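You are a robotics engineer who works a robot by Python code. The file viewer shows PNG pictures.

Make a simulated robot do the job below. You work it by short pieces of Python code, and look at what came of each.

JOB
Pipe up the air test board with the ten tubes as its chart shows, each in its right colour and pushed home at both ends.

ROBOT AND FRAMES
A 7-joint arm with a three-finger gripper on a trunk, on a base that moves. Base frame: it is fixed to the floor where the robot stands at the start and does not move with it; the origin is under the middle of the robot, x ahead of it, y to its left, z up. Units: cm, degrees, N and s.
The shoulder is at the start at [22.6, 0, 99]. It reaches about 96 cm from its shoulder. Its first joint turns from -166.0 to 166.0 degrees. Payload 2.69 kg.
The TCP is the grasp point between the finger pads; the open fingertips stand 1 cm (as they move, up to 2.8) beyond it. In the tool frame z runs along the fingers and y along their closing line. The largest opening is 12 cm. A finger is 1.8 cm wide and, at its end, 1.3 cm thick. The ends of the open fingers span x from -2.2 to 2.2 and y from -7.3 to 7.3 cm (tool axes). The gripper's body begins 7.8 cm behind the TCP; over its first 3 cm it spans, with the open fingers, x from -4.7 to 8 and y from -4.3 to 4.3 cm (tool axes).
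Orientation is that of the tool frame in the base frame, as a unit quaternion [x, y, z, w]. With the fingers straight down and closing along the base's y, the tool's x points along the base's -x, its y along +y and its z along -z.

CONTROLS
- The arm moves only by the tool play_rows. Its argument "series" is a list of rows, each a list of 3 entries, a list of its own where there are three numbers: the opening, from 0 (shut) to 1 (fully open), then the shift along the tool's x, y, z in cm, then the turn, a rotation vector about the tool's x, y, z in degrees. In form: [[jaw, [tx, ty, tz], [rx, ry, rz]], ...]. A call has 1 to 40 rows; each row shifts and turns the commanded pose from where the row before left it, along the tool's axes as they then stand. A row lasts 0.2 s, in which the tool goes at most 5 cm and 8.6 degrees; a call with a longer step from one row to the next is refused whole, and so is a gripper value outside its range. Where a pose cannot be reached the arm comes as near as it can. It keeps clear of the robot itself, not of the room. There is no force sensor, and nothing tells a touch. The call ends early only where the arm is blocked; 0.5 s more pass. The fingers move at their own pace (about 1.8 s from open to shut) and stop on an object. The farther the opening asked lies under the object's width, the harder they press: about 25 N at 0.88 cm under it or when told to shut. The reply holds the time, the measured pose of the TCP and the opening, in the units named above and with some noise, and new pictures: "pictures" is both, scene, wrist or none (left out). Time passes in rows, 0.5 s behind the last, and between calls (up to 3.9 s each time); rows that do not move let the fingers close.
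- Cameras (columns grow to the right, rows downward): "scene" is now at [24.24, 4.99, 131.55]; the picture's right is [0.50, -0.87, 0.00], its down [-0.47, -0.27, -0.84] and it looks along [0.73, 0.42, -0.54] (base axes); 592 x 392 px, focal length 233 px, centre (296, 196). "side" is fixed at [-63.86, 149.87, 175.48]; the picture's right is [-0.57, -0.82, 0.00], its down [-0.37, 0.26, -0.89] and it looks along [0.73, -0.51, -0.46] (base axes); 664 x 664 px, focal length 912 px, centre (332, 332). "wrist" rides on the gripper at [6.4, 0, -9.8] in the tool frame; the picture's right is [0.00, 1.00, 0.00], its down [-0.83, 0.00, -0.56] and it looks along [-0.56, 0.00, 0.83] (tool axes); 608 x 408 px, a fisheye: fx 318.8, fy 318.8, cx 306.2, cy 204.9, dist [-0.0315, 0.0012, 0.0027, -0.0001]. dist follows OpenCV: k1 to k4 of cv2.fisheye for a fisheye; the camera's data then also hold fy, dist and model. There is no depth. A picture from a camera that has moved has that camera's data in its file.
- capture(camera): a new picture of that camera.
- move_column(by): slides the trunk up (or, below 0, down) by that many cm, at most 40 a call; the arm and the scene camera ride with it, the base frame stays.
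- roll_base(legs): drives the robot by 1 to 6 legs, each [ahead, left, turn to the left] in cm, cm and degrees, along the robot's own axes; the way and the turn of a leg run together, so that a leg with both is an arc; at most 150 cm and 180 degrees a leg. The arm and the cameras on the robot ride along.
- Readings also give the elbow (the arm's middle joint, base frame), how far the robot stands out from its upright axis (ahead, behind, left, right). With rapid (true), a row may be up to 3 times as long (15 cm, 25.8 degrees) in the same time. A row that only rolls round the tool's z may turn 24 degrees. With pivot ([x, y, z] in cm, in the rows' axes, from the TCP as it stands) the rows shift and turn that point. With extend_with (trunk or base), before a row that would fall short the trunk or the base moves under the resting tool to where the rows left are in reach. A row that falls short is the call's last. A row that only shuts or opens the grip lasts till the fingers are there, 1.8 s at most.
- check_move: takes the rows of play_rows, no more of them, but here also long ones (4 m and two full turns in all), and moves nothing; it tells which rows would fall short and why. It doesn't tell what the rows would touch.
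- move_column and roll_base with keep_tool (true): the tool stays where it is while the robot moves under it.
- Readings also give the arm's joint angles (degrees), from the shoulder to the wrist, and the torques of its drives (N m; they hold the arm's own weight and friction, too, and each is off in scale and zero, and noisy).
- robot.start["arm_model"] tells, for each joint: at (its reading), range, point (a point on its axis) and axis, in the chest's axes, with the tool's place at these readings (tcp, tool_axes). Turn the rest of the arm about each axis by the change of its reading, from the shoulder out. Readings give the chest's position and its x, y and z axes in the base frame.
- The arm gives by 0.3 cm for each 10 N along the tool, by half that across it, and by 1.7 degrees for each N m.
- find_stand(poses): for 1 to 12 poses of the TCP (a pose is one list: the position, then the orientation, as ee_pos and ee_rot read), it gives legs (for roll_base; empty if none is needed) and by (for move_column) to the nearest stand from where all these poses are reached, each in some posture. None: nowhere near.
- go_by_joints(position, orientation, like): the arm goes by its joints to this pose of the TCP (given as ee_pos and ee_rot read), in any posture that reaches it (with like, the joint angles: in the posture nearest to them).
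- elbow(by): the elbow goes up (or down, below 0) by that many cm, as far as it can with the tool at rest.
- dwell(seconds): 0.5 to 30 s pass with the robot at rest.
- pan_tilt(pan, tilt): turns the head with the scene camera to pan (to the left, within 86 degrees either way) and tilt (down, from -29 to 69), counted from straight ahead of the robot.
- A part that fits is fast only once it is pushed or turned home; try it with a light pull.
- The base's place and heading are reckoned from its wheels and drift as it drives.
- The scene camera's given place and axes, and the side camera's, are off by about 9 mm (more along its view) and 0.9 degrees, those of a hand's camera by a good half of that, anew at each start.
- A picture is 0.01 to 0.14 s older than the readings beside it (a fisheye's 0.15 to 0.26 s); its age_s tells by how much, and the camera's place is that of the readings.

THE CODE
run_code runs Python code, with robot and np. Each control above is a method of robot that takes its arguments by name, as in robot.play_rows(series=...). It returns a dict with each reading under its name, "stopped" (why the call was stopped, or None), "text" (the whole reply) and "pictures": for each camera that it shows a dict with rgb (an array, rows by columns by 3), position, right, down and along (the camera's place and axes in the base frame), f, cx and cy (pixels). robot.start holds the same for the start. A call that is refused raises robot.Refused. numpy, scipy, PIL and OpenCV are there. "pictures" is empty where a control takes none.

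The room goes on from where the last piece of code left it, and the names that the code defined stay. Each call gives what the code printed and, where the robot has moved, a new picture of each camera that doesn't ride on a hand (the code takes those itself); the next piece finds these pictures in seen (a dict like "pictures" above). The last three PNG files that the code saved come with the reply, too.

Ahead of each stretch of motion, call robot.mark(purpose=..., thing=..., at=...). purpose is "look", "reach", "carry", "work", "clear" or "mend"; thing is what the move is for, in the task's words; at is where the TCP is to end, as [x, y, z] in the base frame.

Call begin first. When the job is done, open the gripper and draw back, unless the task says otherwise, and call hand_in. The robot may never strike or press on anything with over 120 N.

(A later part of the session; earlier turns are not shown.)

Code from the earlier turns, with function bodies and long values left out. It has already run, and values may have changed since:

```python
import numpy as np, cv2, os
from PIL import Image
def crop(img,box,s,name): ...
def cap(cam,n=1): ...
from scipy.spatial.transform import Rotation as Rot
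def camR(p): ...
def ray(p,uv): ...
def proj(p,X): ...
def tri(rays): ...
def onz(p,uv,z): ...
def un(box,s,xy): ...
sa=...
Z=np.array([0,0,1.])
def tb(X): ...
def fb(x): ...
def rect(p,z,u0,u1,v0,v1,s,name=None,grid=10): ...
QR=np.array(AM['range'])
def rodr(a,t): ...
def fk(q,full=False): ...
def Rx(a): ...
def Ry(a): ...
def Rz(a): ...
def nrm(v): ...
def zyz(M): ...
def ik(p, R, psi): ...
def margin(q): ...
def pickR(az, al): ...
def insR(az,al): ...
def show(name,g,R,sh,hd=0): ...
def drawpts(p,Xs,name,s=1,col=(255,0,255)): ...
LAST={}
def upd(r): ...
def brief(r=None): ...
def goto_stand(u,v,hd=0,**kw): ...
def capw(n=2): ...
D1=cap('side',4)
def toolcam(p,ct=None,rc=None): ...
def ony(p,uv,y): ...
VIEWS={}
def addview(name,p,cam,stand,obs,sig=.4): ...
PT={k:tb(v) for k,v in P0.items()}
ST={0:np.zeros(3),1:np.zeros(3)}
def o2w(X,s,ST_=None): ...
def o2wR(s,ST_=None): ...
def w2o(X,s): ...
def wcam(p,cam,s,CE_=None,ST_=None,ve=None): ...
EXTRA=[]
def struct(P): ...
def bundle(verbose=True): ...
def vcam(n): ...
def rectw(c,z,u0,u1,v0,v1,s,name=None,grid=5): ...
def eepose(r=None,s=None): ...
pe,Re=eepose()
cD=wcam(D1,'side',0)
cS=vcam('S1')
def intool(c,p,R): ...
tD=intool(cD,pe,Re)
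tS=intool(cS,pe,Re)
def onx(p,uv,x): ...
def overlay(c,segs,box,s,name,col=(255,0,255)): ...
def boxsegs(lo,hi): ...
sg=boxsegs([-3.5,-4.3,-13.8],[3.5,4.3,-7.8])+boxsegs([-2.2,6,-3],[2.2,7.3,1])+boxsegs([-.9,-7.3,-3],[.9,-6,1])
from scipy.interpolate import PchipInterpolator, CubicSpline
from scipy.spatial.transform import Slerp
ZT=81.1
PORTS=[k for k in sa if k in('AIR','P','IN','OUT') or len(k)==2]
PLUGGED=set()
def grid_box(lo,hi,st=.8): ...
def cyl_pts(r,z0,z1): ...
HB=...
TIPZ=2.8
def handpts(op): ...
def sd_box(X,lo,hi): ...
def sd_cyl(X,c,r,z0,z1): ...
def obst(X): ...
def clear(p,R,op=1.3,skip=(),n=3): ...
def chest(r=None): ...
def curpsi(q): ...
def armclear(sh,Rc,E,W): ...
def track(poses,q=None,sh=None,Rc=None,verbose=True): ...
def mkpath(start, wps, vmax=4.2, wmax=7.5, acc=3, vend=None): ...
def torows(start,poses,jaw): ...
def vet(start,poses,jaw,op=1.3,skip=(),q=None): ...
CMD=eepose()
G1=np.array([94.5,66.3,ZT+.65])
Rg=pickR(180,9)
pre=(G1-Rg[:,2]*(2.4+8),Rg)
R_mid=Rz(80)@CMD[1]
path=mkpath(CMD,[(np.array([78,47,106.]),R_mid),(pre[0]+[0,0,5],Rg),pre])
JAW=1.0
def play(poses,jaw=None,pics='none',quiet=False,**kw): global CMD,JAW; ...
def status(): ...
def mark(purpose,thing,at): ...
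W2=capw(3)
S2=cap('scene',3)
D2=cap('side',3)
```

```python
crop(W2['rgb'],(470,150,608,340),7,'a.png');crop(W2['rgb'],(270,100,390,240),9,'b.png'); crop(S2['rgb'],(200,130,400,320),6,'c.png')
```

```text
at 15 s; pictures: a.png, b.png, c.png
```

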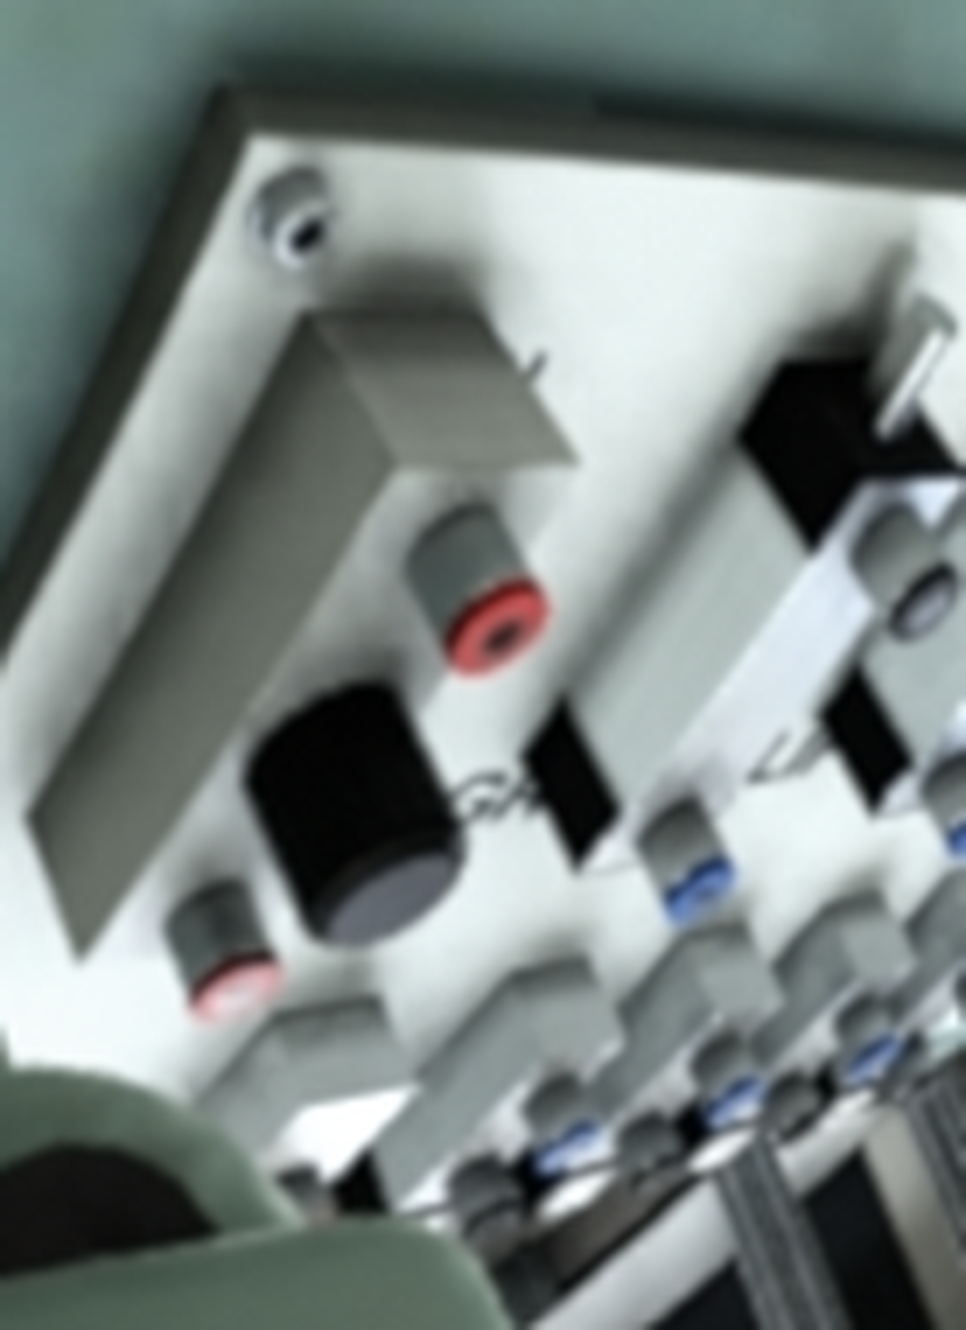

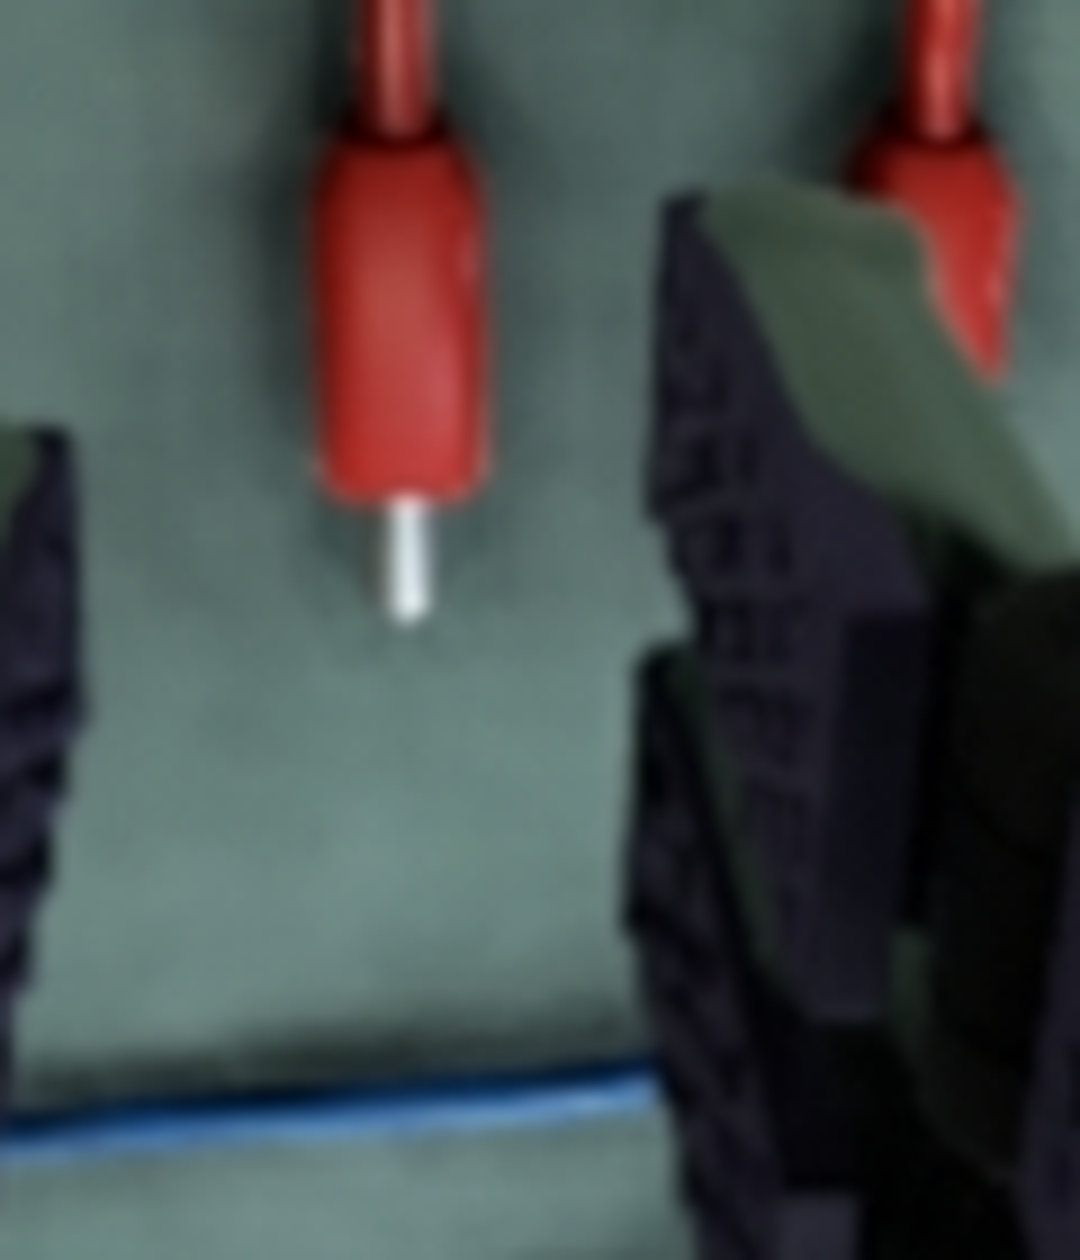

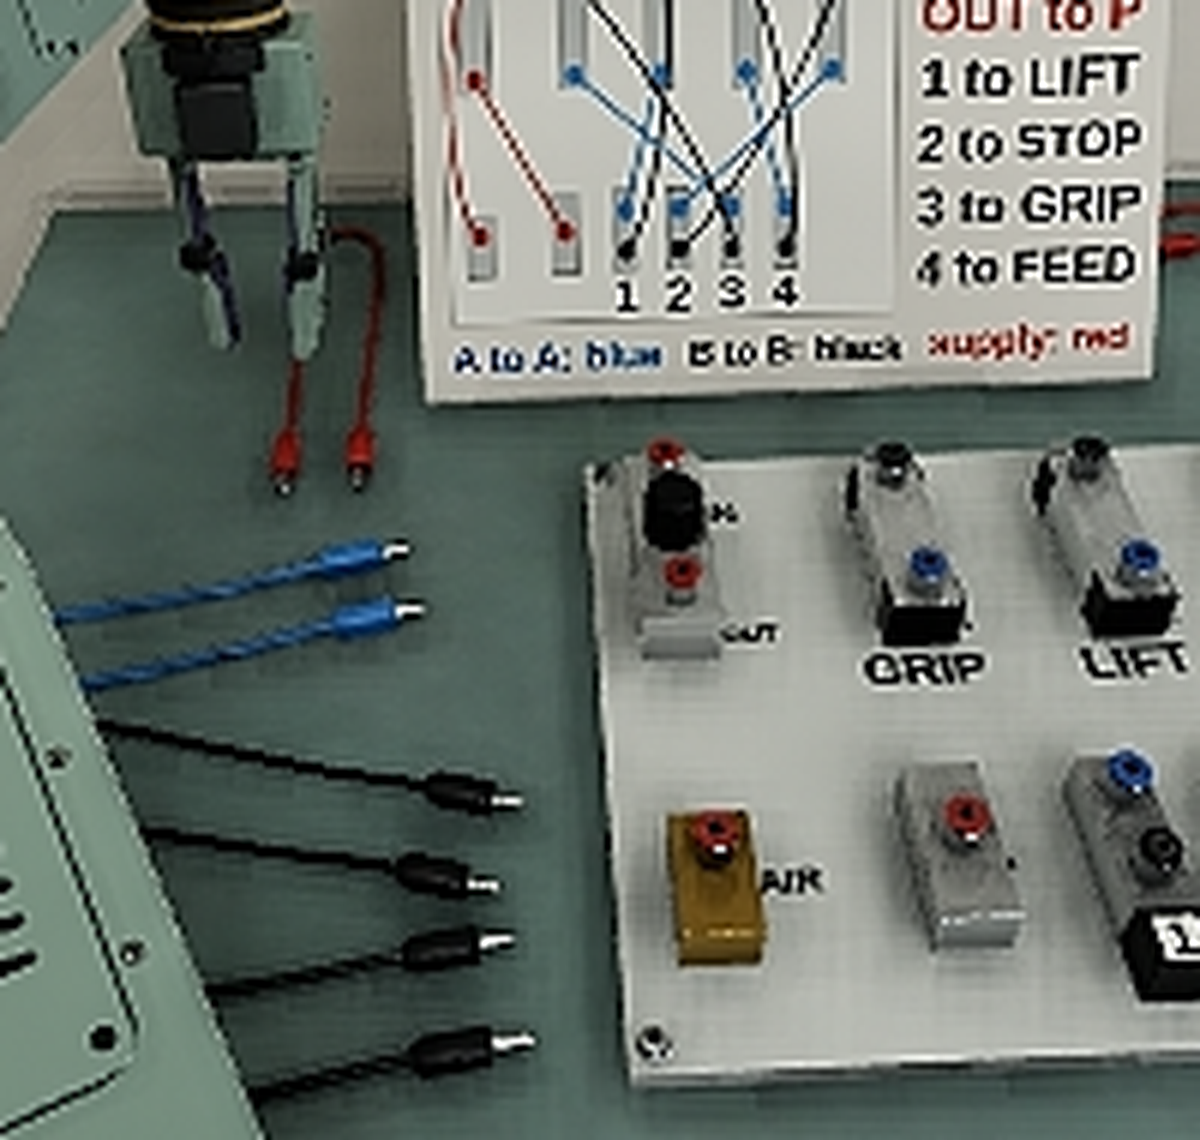

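```python
o={k:un((470,150),7,v) for k,v in dict(IN=(504,636),OUT=(238,993),s_fl=(306,233),c_fl=(251,135),GA=(704,895),GB=(926,606),**{'1A':(568,1150),'2A':(738,1103),'3A':(872,1060)}).items()}; o['chart_bl']=un((0,0),2.5,(1070,198))
addview('W2',W2,'wrist',1,o,.45)
o={k:un((200,130),6,v) for k,v in dict(IN=(664,451),OUT=(683,571),AIR=(716,829),P=(967,813),GA=(929,562),GB=(893,455),LA=(1140,555),LB=(1089,448),s_fl=(604,469),s_nl=(654,1040),c_fl=(586,466),c_nl=(632,1076),chart_bl=(427,403),chart_r=(1152,377),**{'1A':(1130,770)}).items()}
addview('S2',S2,'scene',1,o,.5)
VIEWS['D0']['obs']['s_fl']=np.array(un((240,280),5.5,(89,590)));VIEWS['D0']['obs']['c_fl']=np.array(un((240,280),5.5,(51,605)))
PT['s_fl']=np.array([91,49,82.65]);PT['c_fl']=np.array([92,50,82.2])
EXTRA[:]=[lambda P,S,C,E:[(P['s_fl'][2]-P['s_nl'][2])/.03,(P['c_fl'][2]-P['c_nl'][2])/.03]]
bundle()
for k in ['IN','OUT','P','AIR','GA','GB','4A','c_nl','c_fl','tab_nl']: print(k,PT[k])
c=vcam('W2'); pe,Re=eepose(); tc=intool(c,pe,Re); print('cam in tool',tc['position'],camR(tc))
tip=un((270,100),9,(408,622))
print('stem tip',tri([ray(c,tip),ray(vcam('D0'),un((170,400),7,(168,190)))]))
print('board foot',tri([ray(c,un((470,150),7,(222,92))),ray(vcam('D0'),un((240,280),5.5,(53,628)))]))
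for xy in [(408,622),(405,497),(397,125),(312,300),(488,300),(320,470),(490,470),(365,50),(430,50),(385,560),(432,560)]: print(xy,onz(c,un((270,100),9,xy),PT['tab_nl'][2]+.65))
for xy,y in [((70,428),-1.5),((85,715),-1.5),((665,200),1.5),((648,515),1.5),((640,660),1.5),((623,925),1.5)]: print(xy,ony(tc,un((270,100),9,xy),y))
```

```text
S0 rms 0.20 worst chart_bl 0.8 ve [-0.01  0.   -0.    0.   -0.03  0.01]
D0 rms 0.24 worst chart_r 0.9 ve [-0.  0.  0. -0. -0. -0.]
S1 rms 0.29 worst tab_fl 1.2 ve [ 0.   -0.    0.01  0.01  0.01  0.  ]
W1 rms 0.24 worst GB 0.6 ve [ 0.    0.01 -0.02 -0.03  0.02  0.01]
W0 rms 0.42 worst SA 1.1 ve [-0.    0.    0.   -0.   -0.02  0.02]
W2 rms 0.23 worst GA 0.4 ve [-0.   -0.01  0.01  0.03 -0.01 -0.02]
S2 rms 0.23 worst c_nl 0.6 ve [ 0.    0.   -0.   -0.02  0.03 -0.  ]
scene [ 0.87  0.62  1.32 -0.43  0.5   0.62] +- [0.19 0.32 0.31 0.18 0.17 0.13]
side [-0.    0.07  0.64 -0.02 -0.19 -0.25] +- [0.52 0.43 0.8  0.14 0.17 0.16]
wrist [ 0.03  0.06 -0.95 -0.09 -0.29  0.21] +- [0.13 0.23 0.31 0.16 0.16 0.15]
stand 0 [-1.22  1.17  0.33] +- [0.16 0.17 0.19]
stand 1 [-1.62 -0.18  0.08] +- [0.11 0.1  0.19]
z 1A 86.57616508695693 +- 0.3517654729510792
IN [87.96 46.08 87.15]
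OUT [79.93 46.08 87.15]
P [67.46 36.38 86.62]
AIR [67.22 46.1  86.66]
GA [80.15 34.89 86.91]
GB [87.35 34.88 86.91]
4A [69.2  10.84 86.58]
c_nl [59.87 49.85 82.52]
c_fl [91.91 49.93 82.52]
tab_nl [55.4  84.56 81.42]
cam in tool [  6.94   0.07 -10.37] [[-0.   -0.83 -0.56]
 [ 1.    0.   -0.  ]
 [ 0.   -0.56  0.83]]
stem tip (array([91.12, 65.85, 82.25]), array([0.05, 0.05]))
board foot (array([91.85, 49.83, 81.53]), array([0., 0.]))
(408, 622) [91.02 65.88 82.07]
(405, 497) [92.26 65.93 82.07]
(397, 125) [95.57 66.05 82.07]
(312, 300) [94.07 66.67 82.07]
(488, 300) [94.08 65.33 82.07]
(320, 470) [92.52 66.61 82.07]
(490, 470) [92.52 65.27 82.07]
(365, 50) [96.19 66.28 82.07]
(430, 50) [96.19 65.82 82.07]
(385, 560) [91.65 66.08 82.07]
(432, 560) [91.65 65.7  82.07]
(70, 428) [ 0.16 -1.5   5.26]
(85, 715) [-1.85 -1.5   5.35]
(665, 200) [2.91 1.5  1.45]
(648, 515) [1.37 1.5  1.47]
(640, 660) [0.63 1.5  1.45]
(623, 925) [-0.86  1.5   1.46]
at 15 s; pictures: none, as the robot has not moved
```

```python
ZT=81.5
FO=np.array([.25,.21,2.8])
def grasp_pose(front,az,al,gap,s0=1.9,zt=None):
    # front: centre of the sleeve's front face; gap: height of the lowest finger corner over the table
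    zt=ZT if zt is None else zt
    R=pickR(az,al); a=np.array([np.cos(np.radians(az)),np.sin(np.radians(az)),0])
    f=np.array(front,float)-a*s0; f[2]=zt+gap+2.2*np.sin(np.radians(al))
    return f-R@FO,R
g=grasp_pose([92.7,65.93,0],182,15,.7)
path=mkpath(CMD,[(g[0]+[0,0,3],g[1]),g],vend=5)
vet(CMD,path,.25,3)
play(path)
W3=capw(3); D3=cap('side',3)
crop(W3['rgb'],(0,0,608,408),2.5,'a.png');crop(W3['rgb'],(240,90,390,250),8,'b.png');crop(D3['rgb'],(140,370,230,450),10,'c.png')
```

```text
rows 6 hand ((0.76, 'pair', 'table'), 5)
  end q [-34. 100. 103.  51.  70. 101. -16.] psi 74 min margin 11.4 max step 2 arm (11.6, 'chart')
  check: every row is in reach
t 17.0 tcp [95.26 66.59 85.47] err [ 0.18  0.36 -0.07] rot err [-0.4  -0.    0.13] open 2.99 q [-34.3, 100.3, 103.0, 50.2, 69.5, 101.1, -15.3] psi 74 cz 103.57 tq [-1.25, 23.57, -7.87, -1.49, -0.05, 0.33, -0.14]
at 17 s; pictures: scene, side, a.png, b.png, c.png
```

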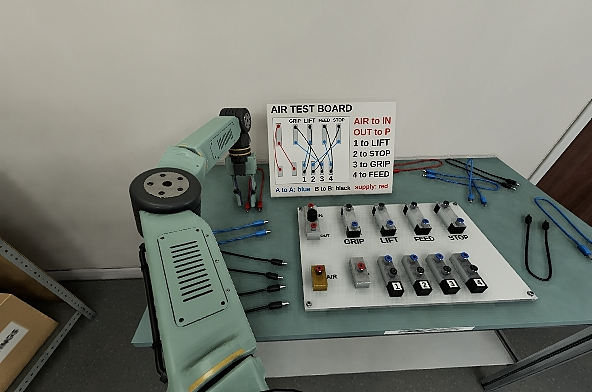

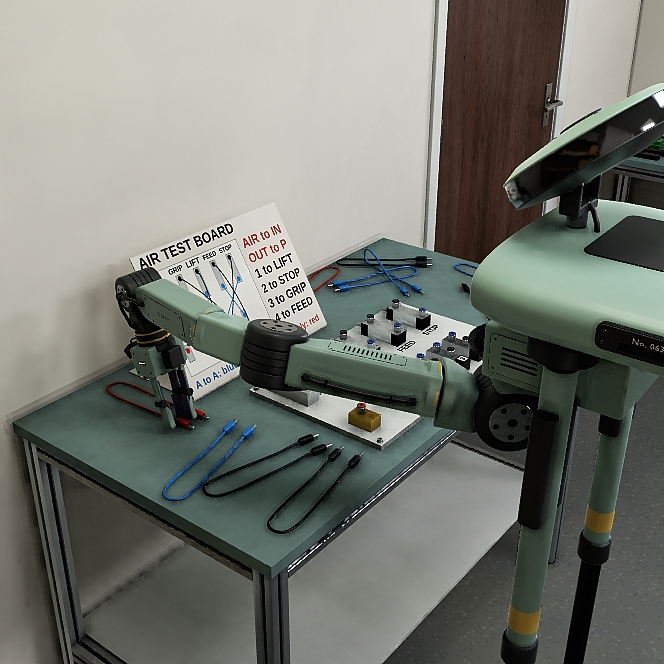

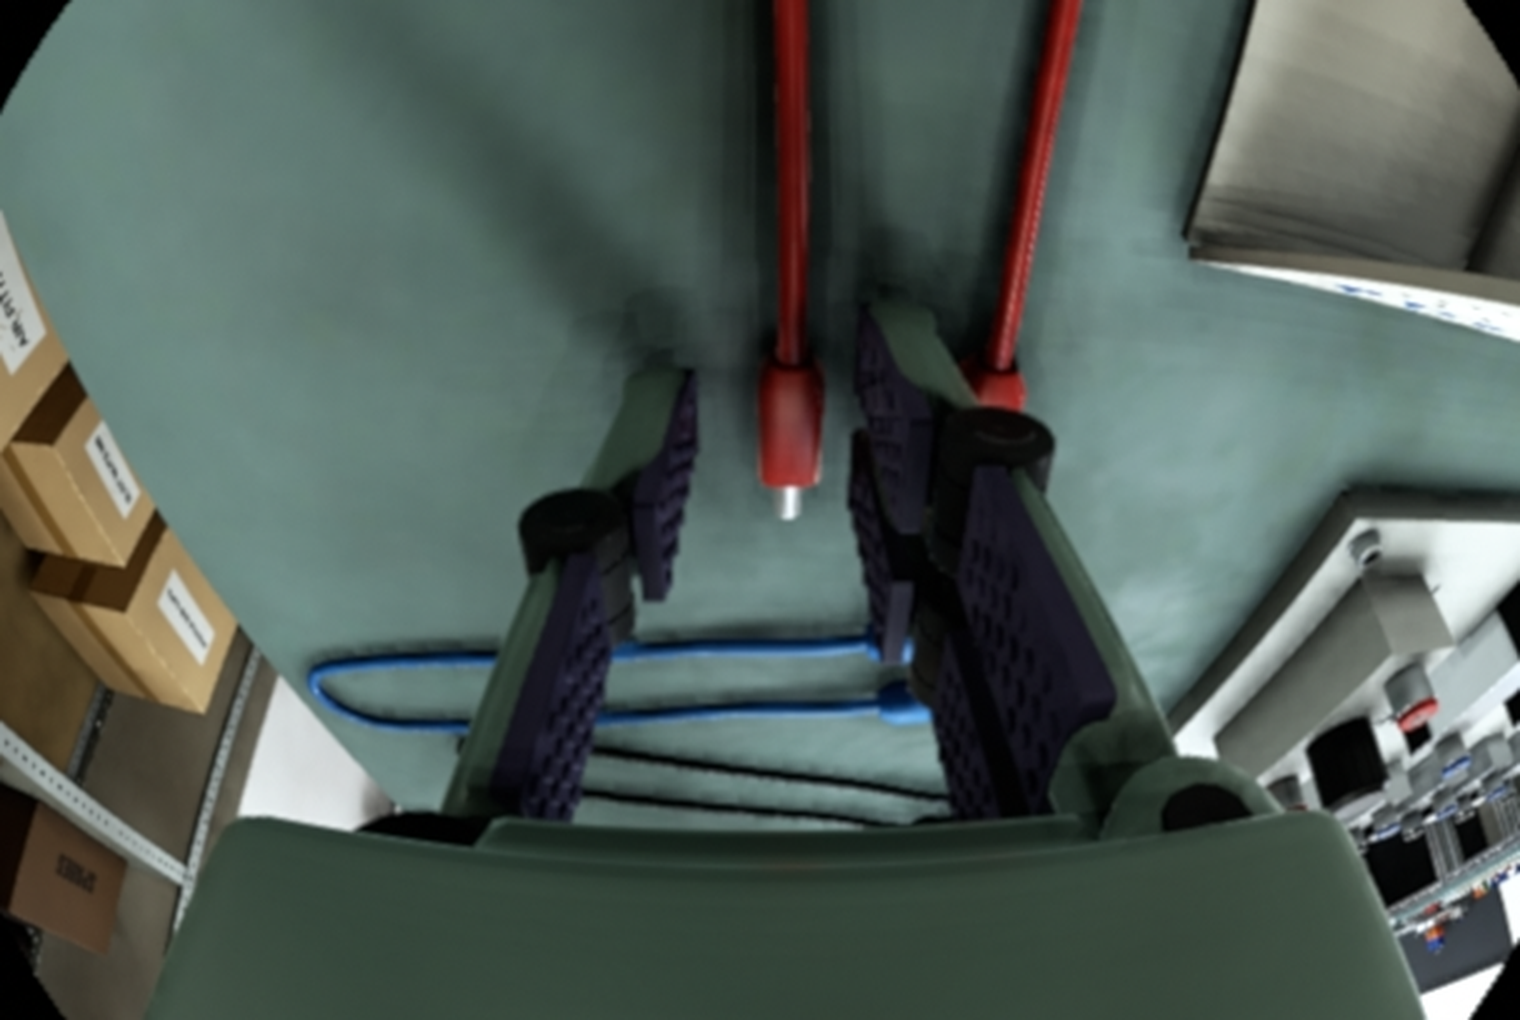

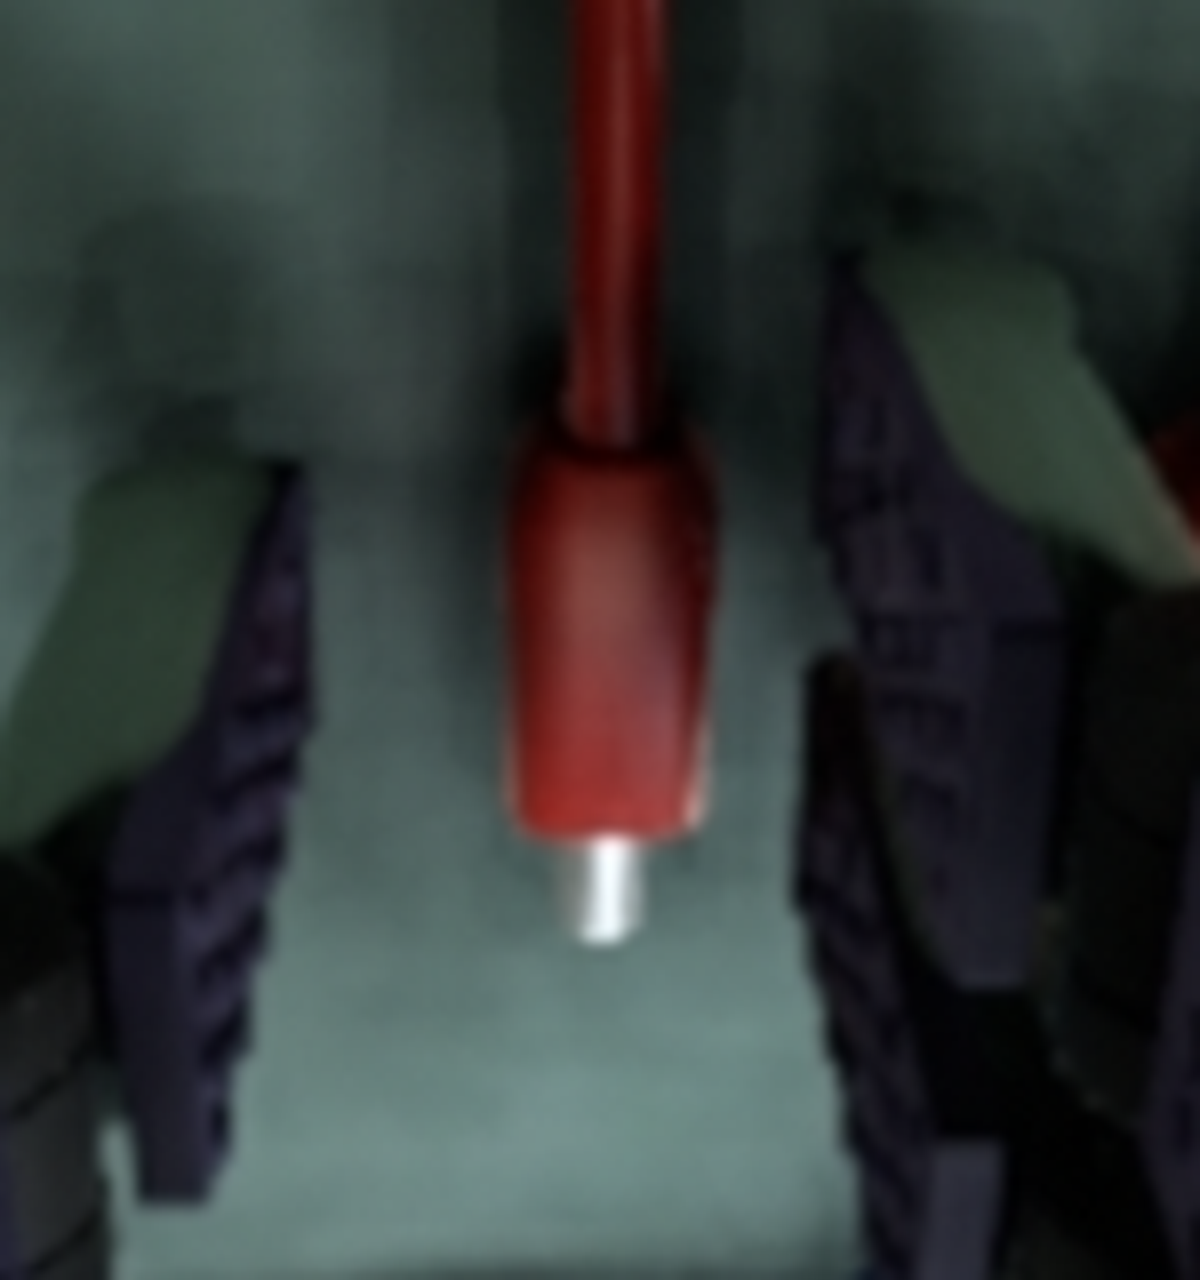

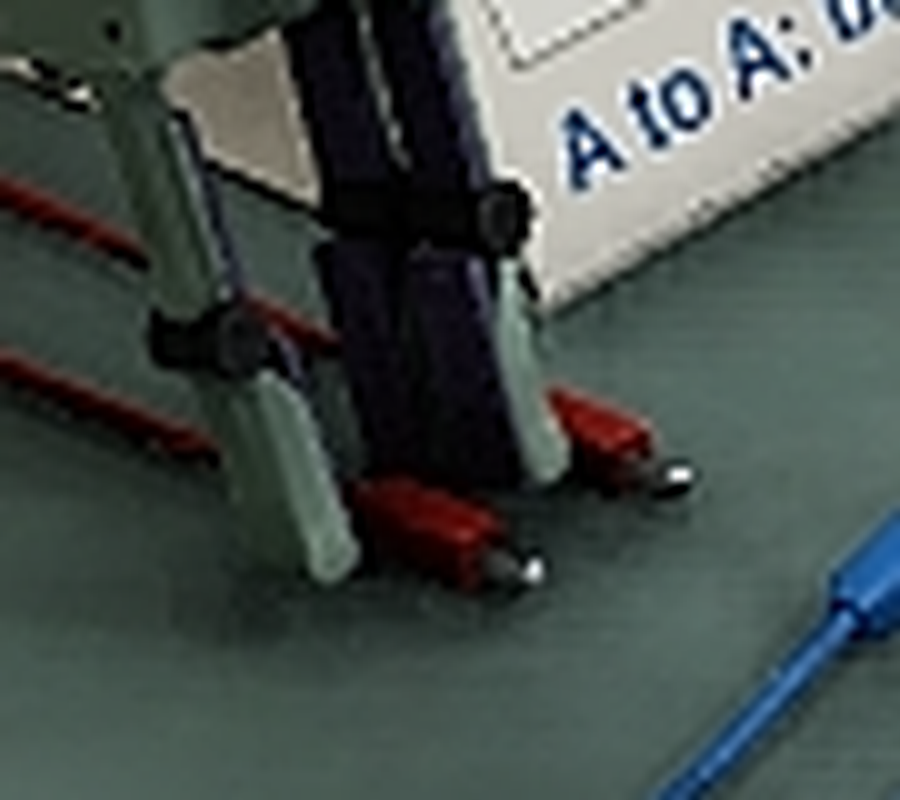

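```python
from scipy.spatial import ConvexHull
from scipy.ndimage import map_coordinates, gaussian_filter
# keep the commanded pose in the base frame, so that new fits do not shift it
def setcmd(P):
    global CMDO; s=max(ST); CMDO=(w2o(P[0],s),o2wR(s).T@P[1])
def cmd():
    s=max(ST); return o2w(CMDO[0],s),o2wR(s)@CMDO[1]
setcmd(eepose())
def play(poses,jaw=None,pics='none',quiet=False,**kw):
    global JAW
    jaw=JAW if jaw is None else jaw
    rows=torows(cmd(),poses,jaw)
    for i in range(0,len(rows),40):
        r=upd(robot.play_rows(series=rows[i:i+40],pictures=pics,**kw))
        if r.get('stopped') or 'short' in r['text']: print(r['text']); setcmd(eepose()); JAW=rows[-1][0]; return r
    setcmd(poses[-1]); JAW=rows[-1][0]
    if not quiet: status()
    return r
def status():
    p,R=eepose(); C=cmd(); print('t',LAST['t'],'tcp',p,'err',p-C[0],'rot err',np.degrees(Rot.from_matrix(C[1].T@R).as_rotvec()),'open',LAST['opening'],'\n   q',LAST['joint angles'],'psi %.0f'%curpsi(np.array(LAST['joint angles'])),'cz',LAST['chest position'][2],'tq',LAST['joint torques'])
PL=dict(w=.65,Lb=3.0,Ls=1.5,rs=.28,rc=.25)
def plug_pts(pl=None):
    # plug frame: origin at the centre of the sleeve's front face, x along the stem
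    pl=pl or PL; w,rc=pl['w'],pl['rc']
    def sec(x,w,rc):
        return [[x,sy*(w-rc+rc*np.cos(t)),sz*(w-rc+rc*np.sin(t))] for sy in(1,-1) for sz in(1,-1) for t in np.linspace(0,np.pi/2,5)]
    body=np.array(sec(0,w-.06,rc)+sec(-.1,w,rc)+sec(-pl['Lb']+.5,w,rc)+sec(-pl['Lb'],w-.2,rc))
    stem=np.array([[x,r*np.cos(t),r*np.sin(t)] for x,r in[(0,pl['rs']),(pl['Ls']-.1,pl['rs']),(pl['Ls'],pl['rs']-.08)] for t in np.linspace(0,6.28,16)])
    return body,stem
def plug_sil(c,p,R,pl=None):
    out=[]
    for X in plug_pts(pl):
        X=X@R.T+p; h=ConvexHull(proj(c,X)).vertices; out.append(X[np.r_[h,h[0]]])
    return out
def ovplug(c,p,R,half=45,s=8,name=None,extra=[],pl=None):
    q=np.round(proj(c,p-R[:,0]*.7)).astype(int); box=(q[0]-half,q[1]-half,q[0]+half,q[1]+half)
    return overlay(c,plug_sil(c,p,R,pl)+extra,box,s,name,(0,255,0))
c3=wcam(W3,'wrist',1); c2=vcam('W2')
print(tri([ray(c3,un((240,90),8,(603,945))),ray(c2,un((270,100),9,(408,622))),ray(vcam('D0'),un((170,400),7,(168,190)))]))
print(tri([ray(c3,un((240,90),8,(605,838))),ray(c2,un((270,100),9,(405,497)))]))
pp=np.array([92.65,65.93,82.15]);Rp=Rz(182)
Image.fromarray(np.hstack([ovplug(c3,pp,Rp,40,8),ovplug(c2,pp,Rp,32,10),ovplug(vcam('D0'),pp,Rp,16,20)])).save('a.png')
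```

```text
(array([91.15, 65.84, 82.21]), array([0.06, 0.05, 0.07]))
(array([92.42, 65.93, 82.3 ]), array([0.01, 0.01]))
at 17 s; pictures: a.png
```

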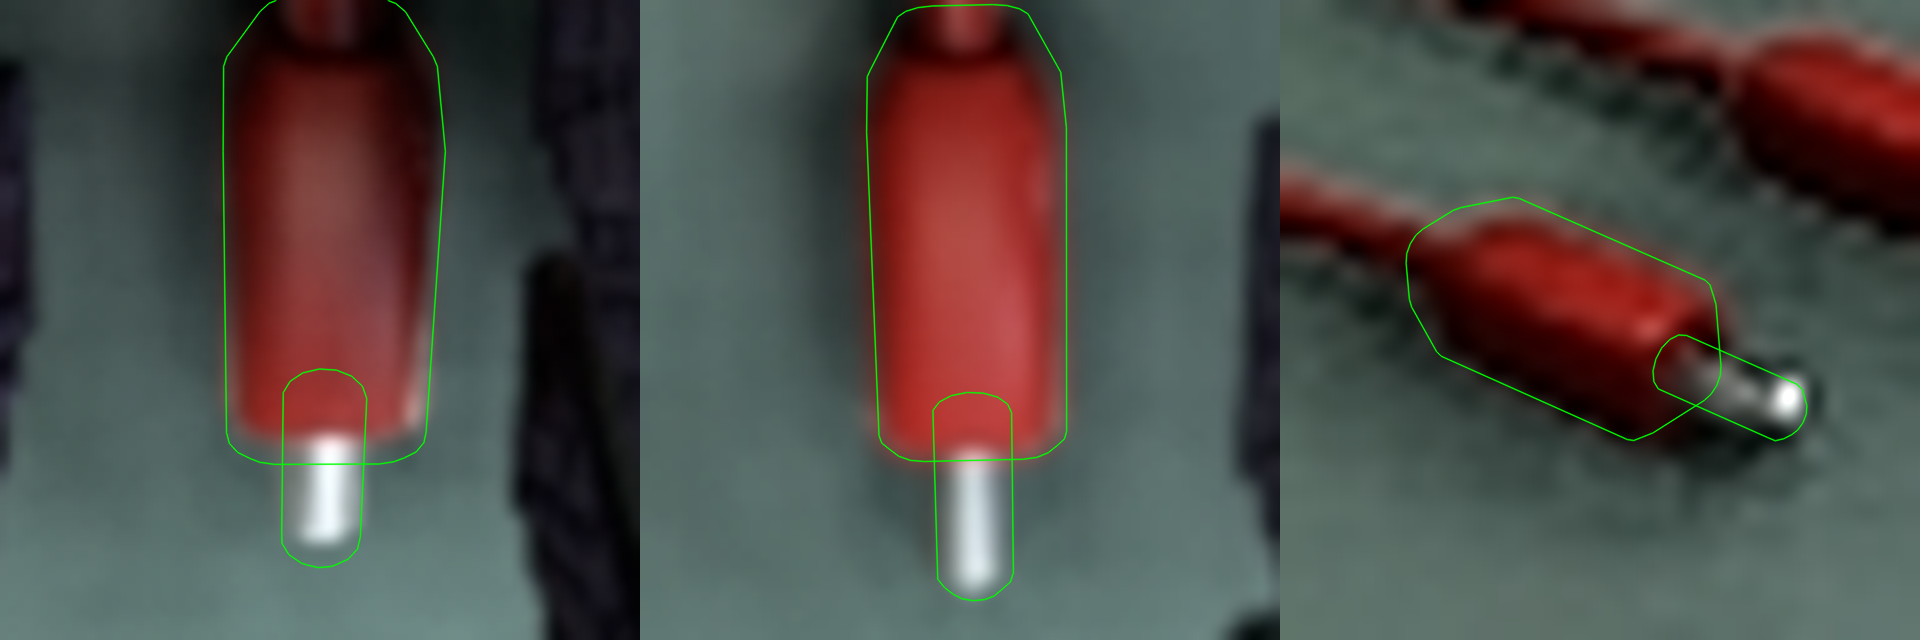

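```python
crop(W3['rgb'],(490,180,608,340),8,'a.png')
def redness(rgb,col):
    f=rgb.astype(float)+8; s=f.sum(-1)
    if col=='red': return (f[...,0]-(f[...,1]+f[...,2])/2)/s
    if col=='blue': return (f[...,2]-f[...,0])/s
    return -np.log(s)
def prof(im,a,b,n=41):
    P=np.linspace(a,b,n); return map_coordinates(im,[P[:,1],P[:,0]],order=1)
for W,row,x in [(W3,170,316),(W2,135,314)]:
    print(W['rgb'][row,x-17:x+18].T)
```

```text
[[ 42  43  45  50  57  63  69  79  89  97 105 113 123 129 131 130 130 126 123 119 116 113 108 103  98  90  79  67  62  69  75  74  68  65  63]
 [ 53  53  51  45  37  26  19  19  24  30  38  47  57  63  65  66  67  66  64  63  61  59  55  52  47  37  26  17  22  47  72  82  82  79  77]
 [ 52  52  50  44  35  23  15  15  20  27  35  43  53  60  62  63  64  63  63  62  61  60  58  55  50  40  28  17  22  47  71  82  82  80  78]]
[[ 67  62  57  51  50  51  58  72  89 107 128 145 159 168 175 178 178 177 179 179 177 175 172 164 151 136 120  98  78  69  68  67  69  71  73]
 [ 81  75  69  62  60  58  53  45  33  25  29  37  49  60  68  73  74  75  76  75  70  65  58  49  41  42  54  68  75  80  83  83  85  88  90]
 [ 78  73  67  60  59  56  51  42  28  19  22  30  41  52  60  66  67  68  70  69  65  62  56  47  39  39  51  65  73  78  82  82  84  86  88]]
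at 17 s; pictures: a.png
```

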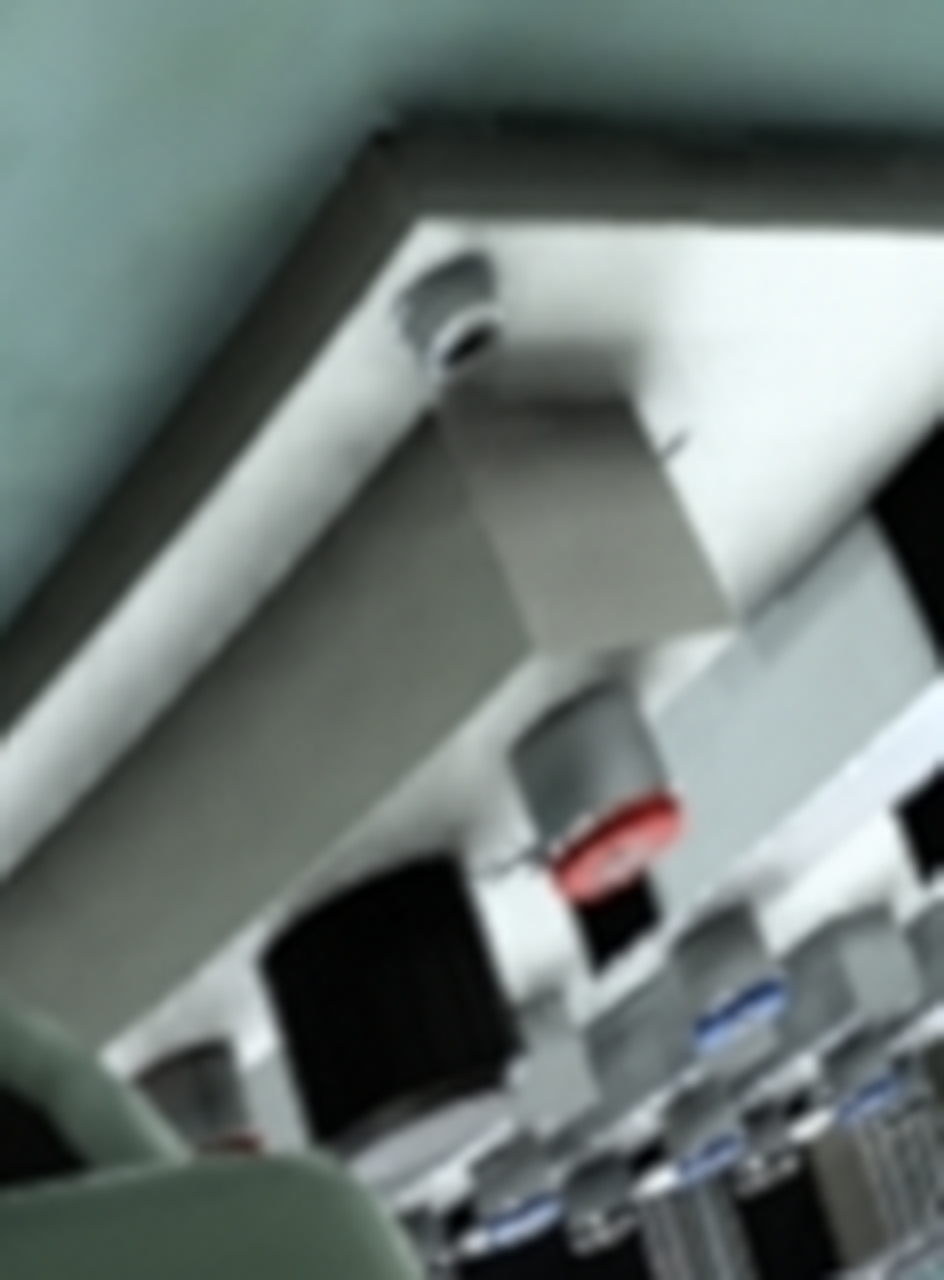

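```python
o={k:un((490,180),8,v) for k,v in dict(IN=(622,860),s_fl=(466,346),c_fl=(418,220),GA=(745,1022),**{'1A':(525,1225),'2A':(713,1166),'3A':(872,1107)}).items()}
addview('W3',W3,'wrist',1,o,.45)
bundle()
for k in ['IN','OUT','P','AIR','GA','GB','4A','c_nl','c_fl','tab_nl']: print(k,PT[k])
c3=vcam('W3');c2=vcam('W2'); pe,Re=eepose(); tc=intool(c3,pe,Re); print('cam in tool',tc['position'])
print(tri([ray(c3,un((240,90),8,(603,945))),ray(c2,un((270,100),9,(408,622))),ray(vcam('D0'),un((170,400),7,(168,190)))]))
print(tri([ray(c3,un((490,180),8,(378,135))),ray(c2,un((470,150),7,(222,92)))]))
for z in(81.7,82,82.3):
    print(z,onz(c3,(299+4.2,170),z)-onz(c3,(299+29.2,170),z),onz(c2,(297+7.3,135),z)-onz(c2,(297+26.3,135),z))
PL=dict(w=.6,Lb=2.7,Ls=1.5,rs=.28,rc=.25)
pp=np.array([92.7,65.93,82.0]);Rp=Rz(182)
Image.fromarray(np.hstack([ovplug(c3,pp,Rp,40,8),ovplug(c2,pp,Rp,32,10),ovplug(vcam('D0'),pp,Rp,16,20)])).save('a.png')
```

```text
S0 rms 0.21 worst chart_bl 0.9 ve [-0.    0.   -0.01 -0.   -0.03  0.01]
D0 rms 0.24 worst tab_fl 0.9 ve [ 0.  0.  0. -0. -0. -0.]
S1 rms 0.30 worst tab_fl 1.2 ve [ 0.   -0.    0.01  0.02  0.   -0.  ]
W1 rms 0.25 worst GB 0.6 ve [ 0.    0.01 -0.02 -0.04  0.03 -0.  ]
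W0 rms 0.42 worst SA 1.0 ve [ 0.    0.01  0.   -0.01 -0.    0.03]
W2 rms 0.22 worst 1A 0.5 ve [ 0.01 -0.01 -0.01  0.02  0.06 -0.03]
S2 rms 0.24 worst c_nl 0.6 ve [ 0.    0.   -0.   -0.02  0.03 -0.01]
W3 rms 0.24 worst c_fl 0.5 ve [-0.02  0.    0.02  0.03 -0.11  0.01]
scene [ 0.95  0.69  1.45 -0.47  0.46  0.6 ] +- [0.18 0.31 0.3  0.17 0.17 0.13]
side [ 0.02  0.14  0.94 -0.03 -0.17 -0.28] +- [0.52 0.41 0.77 0.14 0.17 0.16]
wrist [ 0.03  0.06 -0.79 -0.02 -0.31  0.18] +- [0.13 0.22 0.29 0.15 0.15 0.15]
stand 0 [-1.22  1.24  0.31] +- [0.16 0.16 0.19]
stand 1 [-1.64 -0.16  0.03] +- [0.11 0.09 0.19]
z 1A 86.46109300690607 +- 0.31697467025463383
IN [87.92 46.07 87.02]
OUT [79.91 46.07 87.02]
P [67.46 36.37 86.5 ]
AIR [67.23 46.08 86.54]
GA [80.14 34.87 86.8 ]
GB [87.31 34.87 86.79]
4A [69.2  10.85 86.46]
c_nl [59.9  49.84 82.37]
c_fl [91.88 49.93 82.36]
tab_nl [55.42 84.51 81.31]
cam in tool [  6.94   0.08 -10.48]
(array([91.1 , 65.85, 82.11]), array([0.09, 0.01, 0.1 ]))
(array([91.55, 49.45, 80.99]), array([0.02, 0.02]))
81.7 [-0.04  1.28  0.  ] [-0.01  1.32  0.  ]
82 [-0.04  1.25  0.  ] [-0.01  1.3   0.  ]
82.3 [-0.04  1.22  0.  ] [-0.01  1.28  0.  ]
at 17 s; pictures: a.png
```

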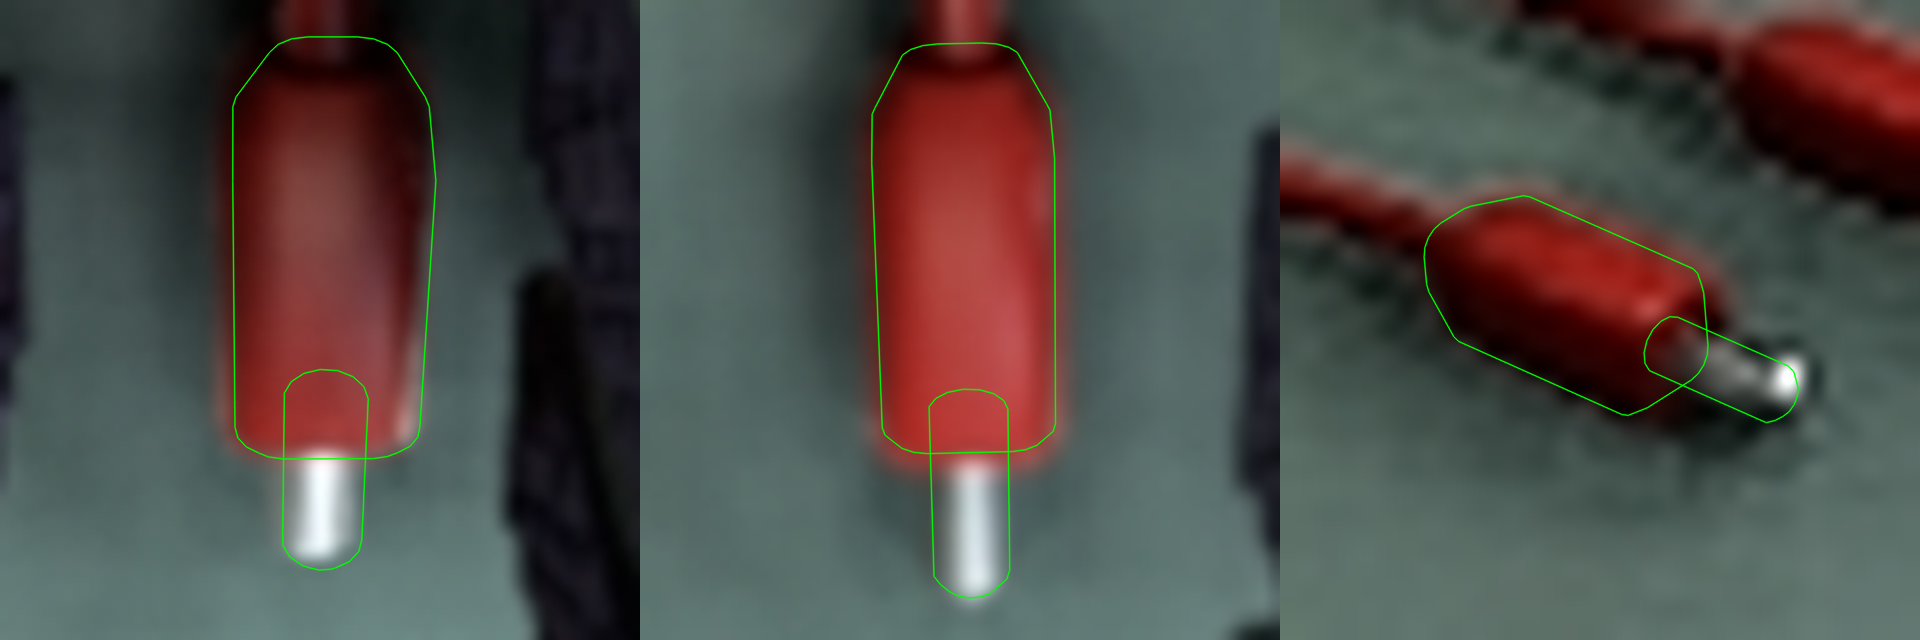

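```python
PL=dict(w=.625,Lb=2.7,Ls=1.5,rs=.28,rc=.25); ZT=81.35
F1=np.array([92.65,65.93,ZT+.625])
g=grasp_pose(F1,182,15,.15,1.75)
print(cmd()[0],g[0])
play(mkpath(cmd(),[g],vmax=.5,acc=1))
g=grasp_pose(F1,182,15,-.1,1.75)
play([g])
```

```text
[95.27 66.58 85.47] [94.87 66.22 84.84]
t 17.9 tcp [94.96 66.12 85.38] err [ 0.09 -0.1   0.54] rot err [-0.14  0.76 -0.53] open 2.99 
   q [-35.5, 100.6, 102.9, 53.1, 69.5, 99.9, -17.5] psi 74 cz 103.56 tq [-1.4, 18.65, -5.66, 0.34, -0.29, 1.26, -0.13]
t 18.3 tcp [94.94 66.07 85.36] err [ 0.07 -0.15  0.77] rot err [-0.25  0.74 -0.52] open 3.0 
   q [-35.4, 100.5, 102.9, 53.0, 69.5, 99.8, -17.5] psi 74 cz 103.57 tq [-1.03, 16.8, -5.04, -0.83, 0.18, 0.5, -0.12]
at 18 s; pictures: scene, side
```

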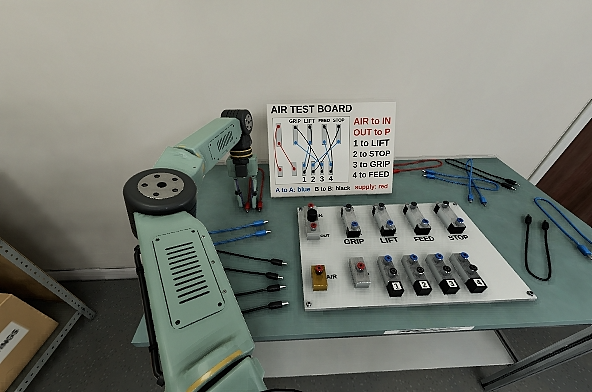

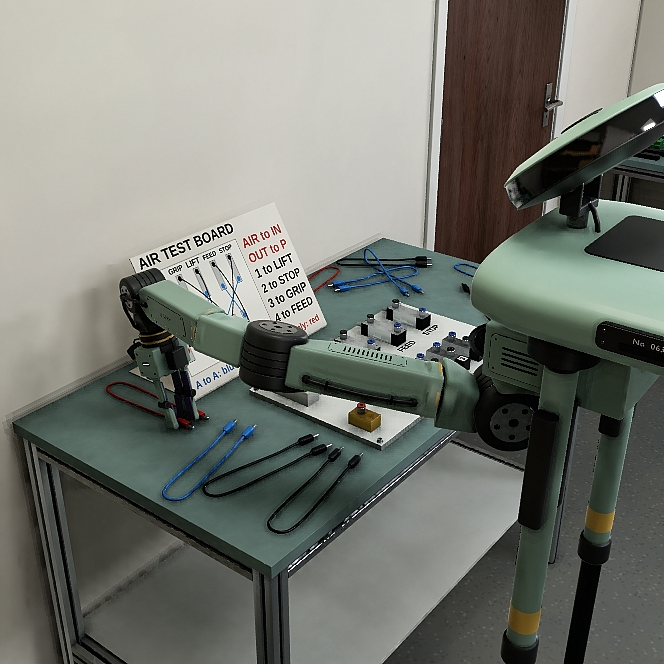

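```python
W4=capw(3); D4=cap('side',4); S4=cap('scene',3)
crop(W4['rgb'],(200,70,440,260),6,'a.png');crop(D4['rgb'],(140,370,230,450),12,'b.png');crop(S4['rgb'],(220,160,290,230),14,'c.png')
pe,Re=eepose(); c4=wcam(W4,'wrist',1); print(intool(c4,pe,Re)['position'], W3['position'],W4['position'])
```

```text
[  6.92  -0.02 -10.24] [80.09 96.29 93.25] [79.68 95.8  93.01]
at 18 s; pictures: a.png, b.png, c.png
```

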